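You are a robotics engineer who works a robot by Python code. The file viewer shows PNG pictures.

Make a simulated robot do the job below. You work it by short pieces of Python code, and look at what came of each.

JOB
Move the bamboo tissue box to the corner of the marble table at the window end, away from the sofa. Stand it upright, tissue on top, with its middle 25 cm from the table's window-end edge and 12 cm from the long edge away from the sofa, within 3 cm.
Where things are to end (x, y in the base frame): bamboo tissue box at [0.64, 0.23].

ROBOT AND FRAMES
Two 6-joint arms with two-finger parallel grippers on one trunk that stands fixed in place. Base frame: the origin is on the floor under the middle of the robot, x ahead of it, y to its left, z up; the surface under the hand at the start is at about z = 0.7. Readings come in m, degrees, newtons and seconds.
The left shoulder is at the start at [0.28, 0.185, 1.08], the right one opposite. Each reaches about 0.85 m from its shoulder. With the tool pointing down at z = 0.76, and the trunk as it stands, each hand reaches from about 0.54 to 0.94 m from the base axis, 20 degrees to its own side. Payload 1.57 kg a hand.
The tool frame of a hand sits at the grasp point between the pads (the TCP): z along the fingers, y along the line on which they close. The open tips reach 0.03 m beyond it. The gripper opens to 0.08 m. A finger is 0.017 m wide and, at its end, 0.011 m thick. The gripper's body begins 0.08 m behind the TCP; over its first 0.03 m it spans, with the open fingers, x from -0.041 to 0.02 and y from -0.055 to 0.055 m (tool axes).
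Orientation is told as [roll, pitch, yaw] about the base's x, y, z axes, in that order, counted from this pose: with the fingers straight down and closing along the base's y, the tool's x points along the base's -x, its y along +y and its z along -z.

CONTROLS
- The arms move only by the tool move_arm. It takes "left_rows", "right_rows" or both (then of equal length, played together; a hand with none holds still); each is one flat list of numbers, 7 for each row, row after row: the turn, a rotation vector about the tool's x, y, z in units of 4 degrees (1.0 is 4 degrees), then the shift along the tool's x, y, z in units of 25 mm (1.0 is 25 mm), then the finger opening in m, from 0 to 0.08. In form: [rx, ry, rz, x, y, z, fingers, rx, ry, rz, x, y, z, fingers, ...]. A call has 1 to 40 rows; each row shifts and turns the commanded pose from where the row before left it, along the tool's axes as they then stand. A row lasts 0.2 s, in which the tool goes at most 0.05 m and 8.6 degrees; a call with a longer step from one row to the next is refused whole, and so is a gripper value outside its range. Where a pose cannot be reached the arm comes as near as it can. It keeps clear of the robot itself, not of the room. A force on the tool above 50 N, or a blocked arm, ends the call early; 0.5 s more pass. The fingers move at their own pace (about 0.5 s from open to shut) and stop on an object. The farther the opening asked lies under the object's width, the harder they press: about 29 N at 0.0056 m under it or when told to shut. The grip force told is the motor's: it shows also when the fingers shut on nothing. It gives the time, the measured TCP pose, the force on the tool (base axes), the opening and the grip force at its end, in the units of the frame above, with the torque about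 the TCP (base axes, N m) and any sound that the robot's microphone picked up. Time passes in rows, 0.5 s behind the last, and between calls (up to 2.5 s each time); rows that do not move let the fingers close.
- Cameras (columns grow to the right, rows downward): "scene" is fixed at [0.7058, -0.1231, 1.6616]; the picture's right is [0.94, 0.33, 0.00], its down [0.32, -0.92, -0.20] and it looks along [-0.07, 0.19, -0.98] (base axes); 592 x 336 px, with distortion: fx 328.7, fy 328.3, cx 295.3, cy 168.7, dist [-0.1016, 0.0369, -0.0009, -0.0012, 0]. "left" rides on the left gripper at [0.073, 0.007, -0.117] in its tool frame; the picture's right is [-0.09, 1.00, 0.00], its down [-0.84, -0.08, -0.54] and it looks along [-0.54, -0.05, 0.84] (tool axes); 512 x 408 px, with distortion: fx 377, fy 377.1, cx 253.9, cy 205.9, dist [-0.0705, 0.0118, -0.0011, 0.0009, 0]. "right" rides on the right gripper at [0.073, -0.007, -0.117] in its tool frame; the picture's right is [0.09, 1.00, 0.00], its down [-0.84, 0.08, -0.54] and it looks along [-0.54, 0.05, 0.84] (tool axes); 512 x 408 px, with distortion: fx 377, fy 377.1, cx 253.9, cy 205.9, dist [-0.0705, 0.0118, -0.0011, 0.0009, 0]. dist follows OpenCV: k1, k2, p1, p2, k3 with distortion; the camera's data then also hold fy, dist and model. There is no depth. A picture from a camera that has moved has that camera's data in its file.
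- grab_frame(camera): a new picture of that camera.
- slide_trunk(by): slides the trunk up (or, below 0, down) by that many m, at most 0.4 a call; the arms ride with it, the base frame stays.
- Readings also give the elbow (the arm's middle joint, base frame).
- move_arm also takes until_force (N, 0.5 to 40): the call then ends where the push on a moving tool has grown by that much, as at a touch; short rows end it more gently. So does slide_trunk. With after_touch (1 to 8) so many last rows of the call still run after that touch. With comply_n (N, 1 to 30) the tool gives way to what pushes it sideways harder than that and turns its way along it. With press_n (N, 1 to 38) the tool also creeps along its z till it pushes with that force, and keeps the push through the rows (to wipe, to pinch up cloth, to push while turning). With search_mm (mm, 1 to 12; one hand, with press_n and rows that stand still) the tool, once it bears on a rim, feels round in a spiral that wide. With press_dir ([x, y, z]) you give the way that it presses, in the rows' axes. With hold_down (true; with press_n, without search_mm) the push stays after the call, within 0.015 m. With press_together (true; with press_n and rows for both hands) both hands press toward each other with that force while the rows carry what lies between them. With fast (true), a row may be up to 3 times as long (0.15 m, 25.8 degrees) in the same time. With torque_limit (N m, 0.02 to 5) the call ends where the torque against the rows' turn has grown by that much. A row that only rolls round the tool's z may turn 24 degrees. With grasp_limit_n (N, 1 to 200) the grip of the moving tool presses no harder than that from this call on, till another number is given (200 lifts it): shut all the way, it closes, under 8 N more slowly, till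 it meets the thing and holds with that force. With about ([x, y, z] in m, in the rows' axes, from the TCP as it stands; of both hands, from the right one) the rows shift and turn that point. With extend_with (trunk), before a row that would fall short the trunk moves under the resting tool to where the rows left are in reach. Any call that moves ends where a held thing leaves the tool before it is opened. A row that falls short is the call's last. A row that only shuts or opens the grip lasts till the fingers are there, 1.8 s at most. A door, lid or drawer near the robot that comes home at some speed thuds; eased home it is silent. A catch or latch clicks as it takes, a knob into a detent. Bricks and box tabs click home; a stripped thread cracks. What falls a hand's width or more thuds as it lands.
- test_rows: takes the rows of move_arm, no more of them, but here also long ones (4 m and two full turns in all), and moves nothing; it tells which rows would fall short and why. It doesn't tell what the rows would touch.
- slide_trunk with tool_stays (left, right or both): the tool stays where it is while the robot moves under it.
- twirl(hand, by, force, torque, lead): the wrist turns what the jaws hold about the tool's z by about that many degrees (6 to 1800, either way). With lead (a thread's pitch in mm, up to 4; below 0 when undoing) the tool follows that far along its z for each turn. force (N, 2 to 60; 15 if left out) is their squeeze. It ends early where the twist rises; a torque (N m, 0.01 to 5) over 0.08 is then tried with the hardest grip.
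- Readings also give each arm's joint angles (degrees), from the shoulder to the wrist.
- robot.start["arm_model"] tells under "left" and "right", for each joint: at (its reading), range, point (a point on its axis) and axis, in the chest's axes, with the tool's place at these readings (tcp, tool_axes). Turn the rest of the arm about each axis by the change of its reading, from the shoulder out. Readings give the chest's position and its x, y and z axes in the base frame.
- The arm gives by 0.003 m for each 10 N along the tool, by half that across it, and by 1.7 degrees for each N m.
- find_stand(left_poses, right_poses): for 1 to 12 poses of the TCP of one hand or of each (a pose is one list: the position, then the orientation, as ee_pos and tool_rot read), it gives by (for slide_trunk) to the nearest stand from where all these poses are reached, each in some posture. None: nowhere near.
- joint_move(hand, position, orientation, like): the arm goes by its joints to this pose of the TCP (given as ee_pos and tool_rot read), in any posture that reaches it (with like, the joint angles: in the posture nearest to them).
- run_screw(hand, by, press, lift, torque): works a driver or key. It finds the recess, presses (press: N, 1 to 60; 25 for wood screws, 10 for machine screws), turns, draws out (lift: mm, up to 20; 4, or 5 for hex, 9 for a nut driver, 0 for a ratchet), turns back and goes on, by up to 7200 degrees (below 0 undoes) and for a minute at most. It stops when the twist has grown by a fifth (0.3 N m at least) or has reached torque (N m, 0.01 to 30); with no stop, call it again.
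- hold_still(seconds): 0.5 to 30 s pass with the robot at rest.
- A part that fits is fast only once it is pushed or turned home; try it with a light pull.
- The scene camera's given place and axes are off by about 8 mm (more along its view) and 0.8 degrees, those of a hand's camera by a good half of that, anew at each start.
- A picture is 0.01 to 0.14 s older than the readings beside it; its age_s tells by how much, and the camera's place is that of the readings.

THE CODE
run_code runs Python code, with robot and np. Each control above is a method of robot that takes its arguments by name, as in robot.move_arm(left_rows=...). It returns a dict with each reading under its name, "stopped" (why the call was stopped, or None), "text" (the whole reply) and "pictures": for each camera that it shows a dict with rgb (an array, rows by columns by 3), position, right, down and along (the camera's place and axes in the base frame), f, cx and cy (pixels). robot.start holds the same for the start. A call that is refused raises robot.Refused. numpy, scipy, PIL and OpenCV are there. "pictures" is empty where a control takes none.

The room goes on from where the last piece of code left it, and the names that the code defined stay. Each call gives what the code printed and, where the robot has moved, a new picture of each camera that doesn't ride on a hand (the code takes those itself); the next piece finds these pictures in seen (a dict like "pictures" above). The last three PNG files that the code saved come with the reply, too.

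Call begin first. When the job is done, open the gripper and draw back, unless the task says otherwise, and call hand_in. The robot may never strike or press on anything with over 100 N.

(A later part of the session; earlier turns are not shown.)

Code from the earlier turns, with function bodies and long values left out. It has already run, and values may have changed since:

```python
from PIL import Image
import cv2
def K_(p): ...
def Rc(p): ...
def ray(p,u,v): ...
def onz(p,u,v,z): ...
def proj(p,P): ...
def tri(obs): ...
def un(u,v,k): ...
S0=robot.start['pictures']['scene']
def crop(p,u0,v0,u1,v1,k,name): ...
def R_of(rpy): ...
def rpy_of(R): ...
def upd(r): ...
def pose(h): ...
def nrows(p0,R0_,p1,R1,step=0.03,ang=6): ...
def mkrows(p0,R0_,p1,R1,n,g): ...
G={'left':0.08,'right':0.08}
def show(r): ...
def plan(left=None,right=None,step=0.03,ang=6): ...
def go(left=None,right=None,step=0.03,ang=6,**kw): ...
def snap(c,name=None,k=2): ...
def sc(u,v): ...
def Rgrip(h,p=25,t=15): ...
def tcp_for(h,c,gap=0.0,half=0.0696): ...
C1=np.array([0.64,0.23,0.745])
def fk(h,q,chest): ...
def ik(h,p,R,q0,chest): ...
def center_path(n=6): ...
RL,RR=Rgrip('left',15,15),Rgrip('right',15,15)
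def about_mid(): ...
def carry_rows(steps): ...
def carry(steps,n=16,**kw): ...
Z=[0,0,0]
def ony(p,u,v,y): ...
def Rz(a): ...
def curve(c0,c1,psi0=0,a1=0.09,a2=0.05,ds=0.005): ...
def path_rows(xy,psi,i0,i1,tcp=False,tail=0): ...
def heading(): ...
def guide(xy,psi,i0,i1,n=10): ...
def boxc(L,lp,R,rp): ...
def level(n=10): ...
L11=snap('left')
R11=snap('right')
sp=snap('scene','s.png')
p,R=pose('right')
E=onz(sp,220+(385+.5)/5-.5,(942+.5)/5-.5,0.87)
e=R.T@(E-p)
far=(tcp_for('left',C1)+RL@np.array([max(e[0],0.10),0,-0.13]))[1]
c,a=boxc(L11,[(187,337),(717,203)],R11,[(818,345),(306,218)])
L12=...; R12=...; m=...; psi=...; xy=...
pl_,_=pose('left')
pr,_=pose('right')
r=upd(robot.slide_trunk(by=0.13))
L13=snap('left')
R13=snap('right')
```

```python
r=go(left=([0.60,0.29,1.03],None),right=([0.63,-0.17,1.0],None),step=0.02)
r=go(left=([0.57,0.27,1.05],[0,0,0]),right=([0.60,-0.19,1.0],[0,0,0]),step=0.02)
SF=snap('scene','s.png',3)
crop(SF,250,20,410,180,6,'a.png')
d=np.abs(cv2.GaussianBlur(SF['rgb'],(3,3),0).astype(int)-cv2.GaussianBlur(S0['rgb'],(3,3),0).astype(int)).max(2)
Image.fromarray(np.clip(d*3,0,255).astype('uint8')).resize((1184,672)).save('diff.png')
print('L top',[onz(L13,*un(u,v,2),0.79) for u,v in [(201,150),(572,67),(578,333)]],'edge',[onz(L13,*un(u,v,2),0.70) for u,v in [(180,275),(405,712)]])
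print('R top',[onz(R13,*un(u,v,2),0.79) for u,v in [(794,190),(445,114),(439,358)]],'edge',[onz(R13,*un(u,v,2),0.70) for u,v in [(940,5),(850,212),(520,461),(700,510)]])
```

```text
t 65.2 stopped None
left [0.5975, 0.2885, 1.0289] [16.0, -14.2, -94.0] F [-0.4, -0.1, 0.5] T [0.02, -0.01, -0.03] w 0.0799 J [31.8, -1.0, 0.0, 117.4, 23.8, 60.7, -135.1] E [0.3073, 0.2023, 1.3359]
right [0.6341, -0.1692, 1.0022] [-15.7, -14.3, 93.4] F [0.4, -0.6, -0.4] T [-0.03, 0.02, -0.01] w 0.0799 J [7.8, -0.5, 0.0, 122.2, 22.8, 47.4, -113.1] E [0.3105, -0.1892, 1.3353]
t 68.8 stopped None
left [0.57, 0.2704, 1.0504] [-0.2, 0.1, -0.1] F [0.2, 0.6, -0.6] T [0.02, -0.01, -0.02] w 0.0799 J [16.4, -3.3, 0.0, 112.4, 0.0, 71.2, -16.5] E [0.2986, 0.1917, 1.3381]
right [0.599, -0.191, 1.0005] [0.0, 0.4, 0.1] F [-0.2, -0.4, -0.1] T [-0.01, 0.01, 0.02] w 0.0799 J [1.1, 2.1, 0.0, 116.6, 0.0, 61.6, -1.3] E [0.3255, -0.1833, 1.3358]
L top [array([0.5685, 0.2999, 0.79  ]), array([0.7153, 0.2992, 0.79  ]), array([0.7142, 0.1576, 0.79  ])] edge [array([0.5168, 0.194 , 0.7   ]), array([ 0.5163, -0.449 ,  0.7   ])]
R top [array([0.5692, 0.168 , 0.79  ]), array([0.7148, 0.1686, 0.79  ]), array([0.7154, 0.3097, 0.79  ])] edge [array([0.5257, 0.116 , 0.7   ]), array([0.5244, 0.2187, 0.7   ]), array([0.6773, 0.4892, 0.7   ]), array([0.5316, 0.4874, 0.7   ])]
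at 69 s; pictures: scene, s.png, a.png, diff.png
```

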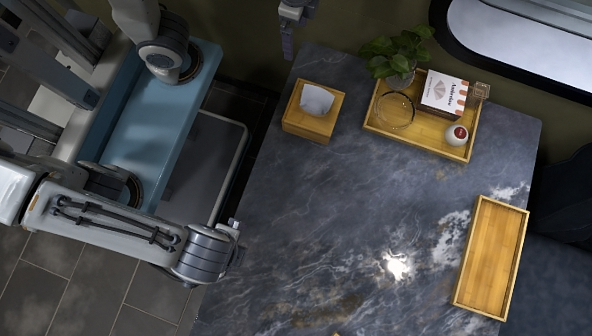

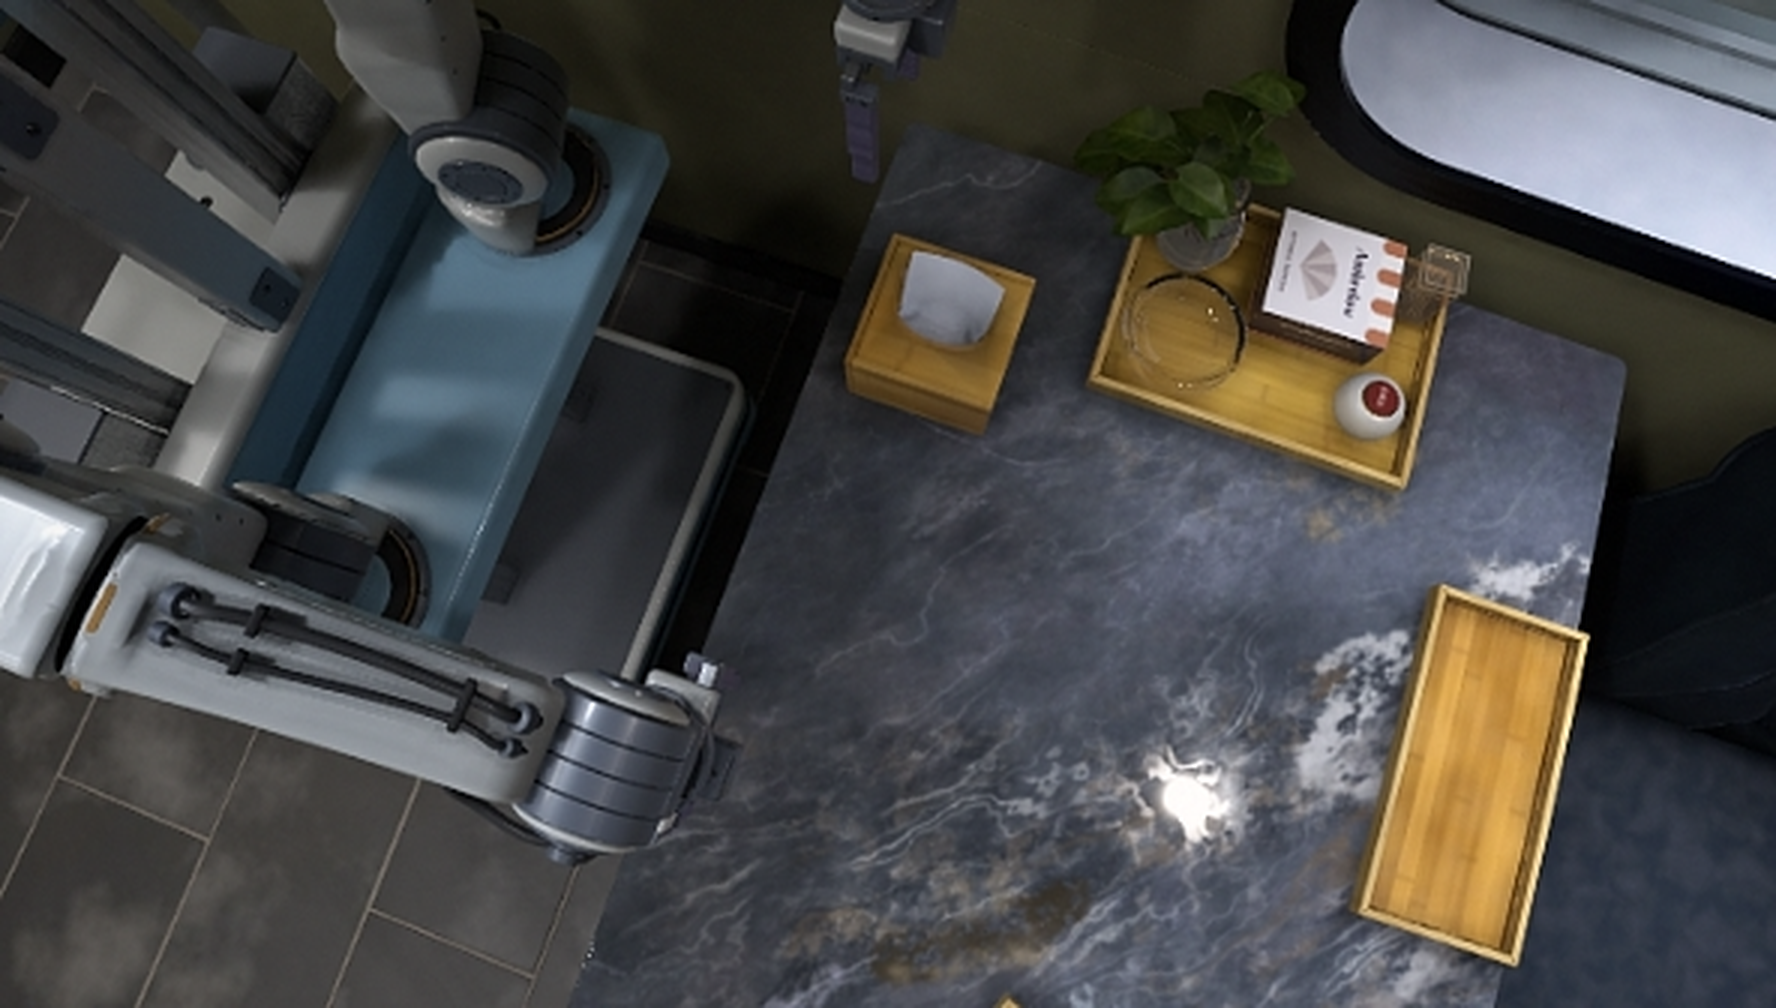

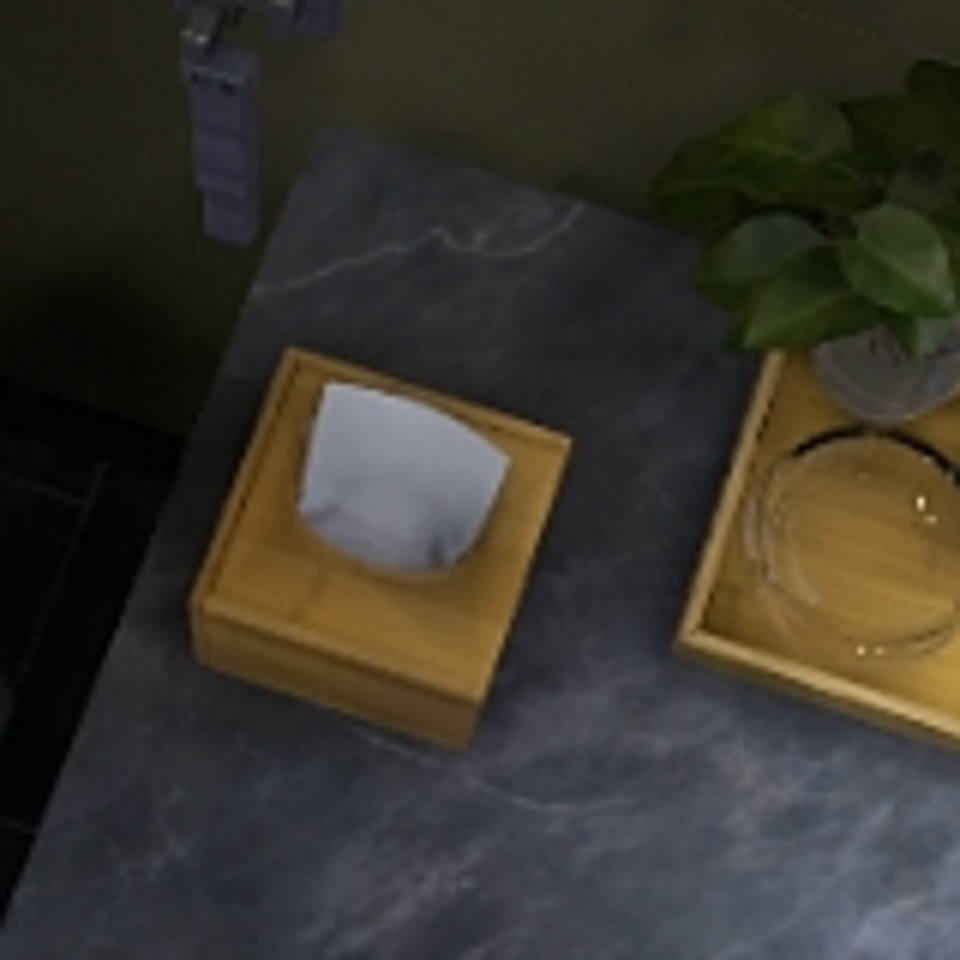

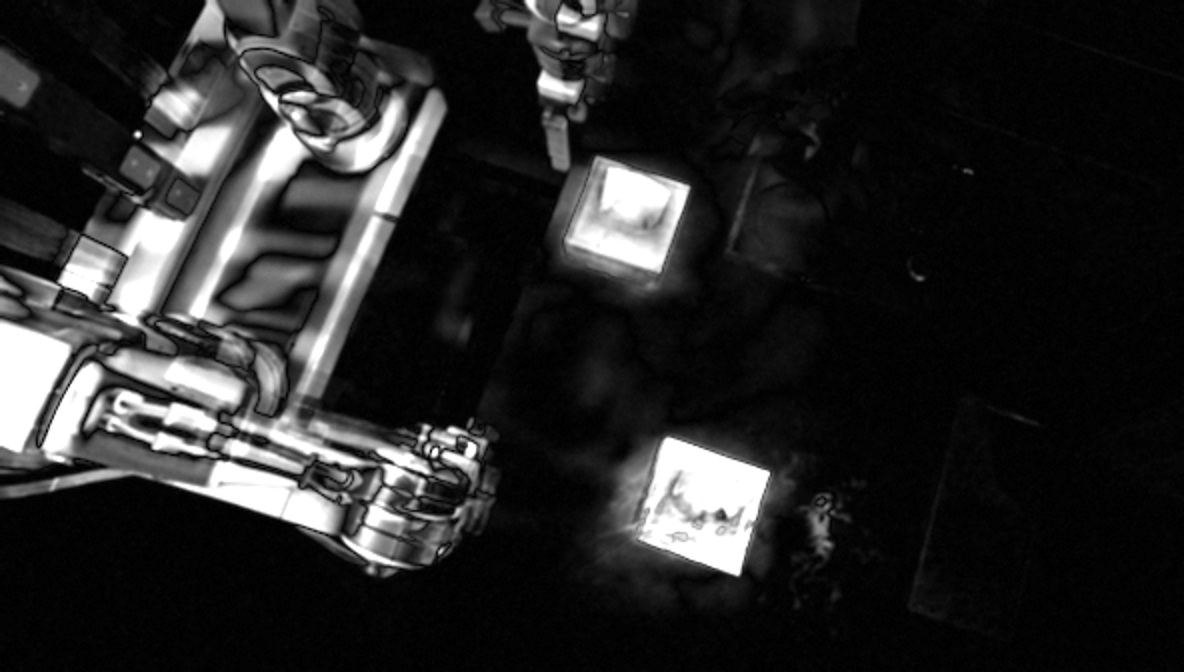

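Request:
hand_in()

```text
Handed in.
```

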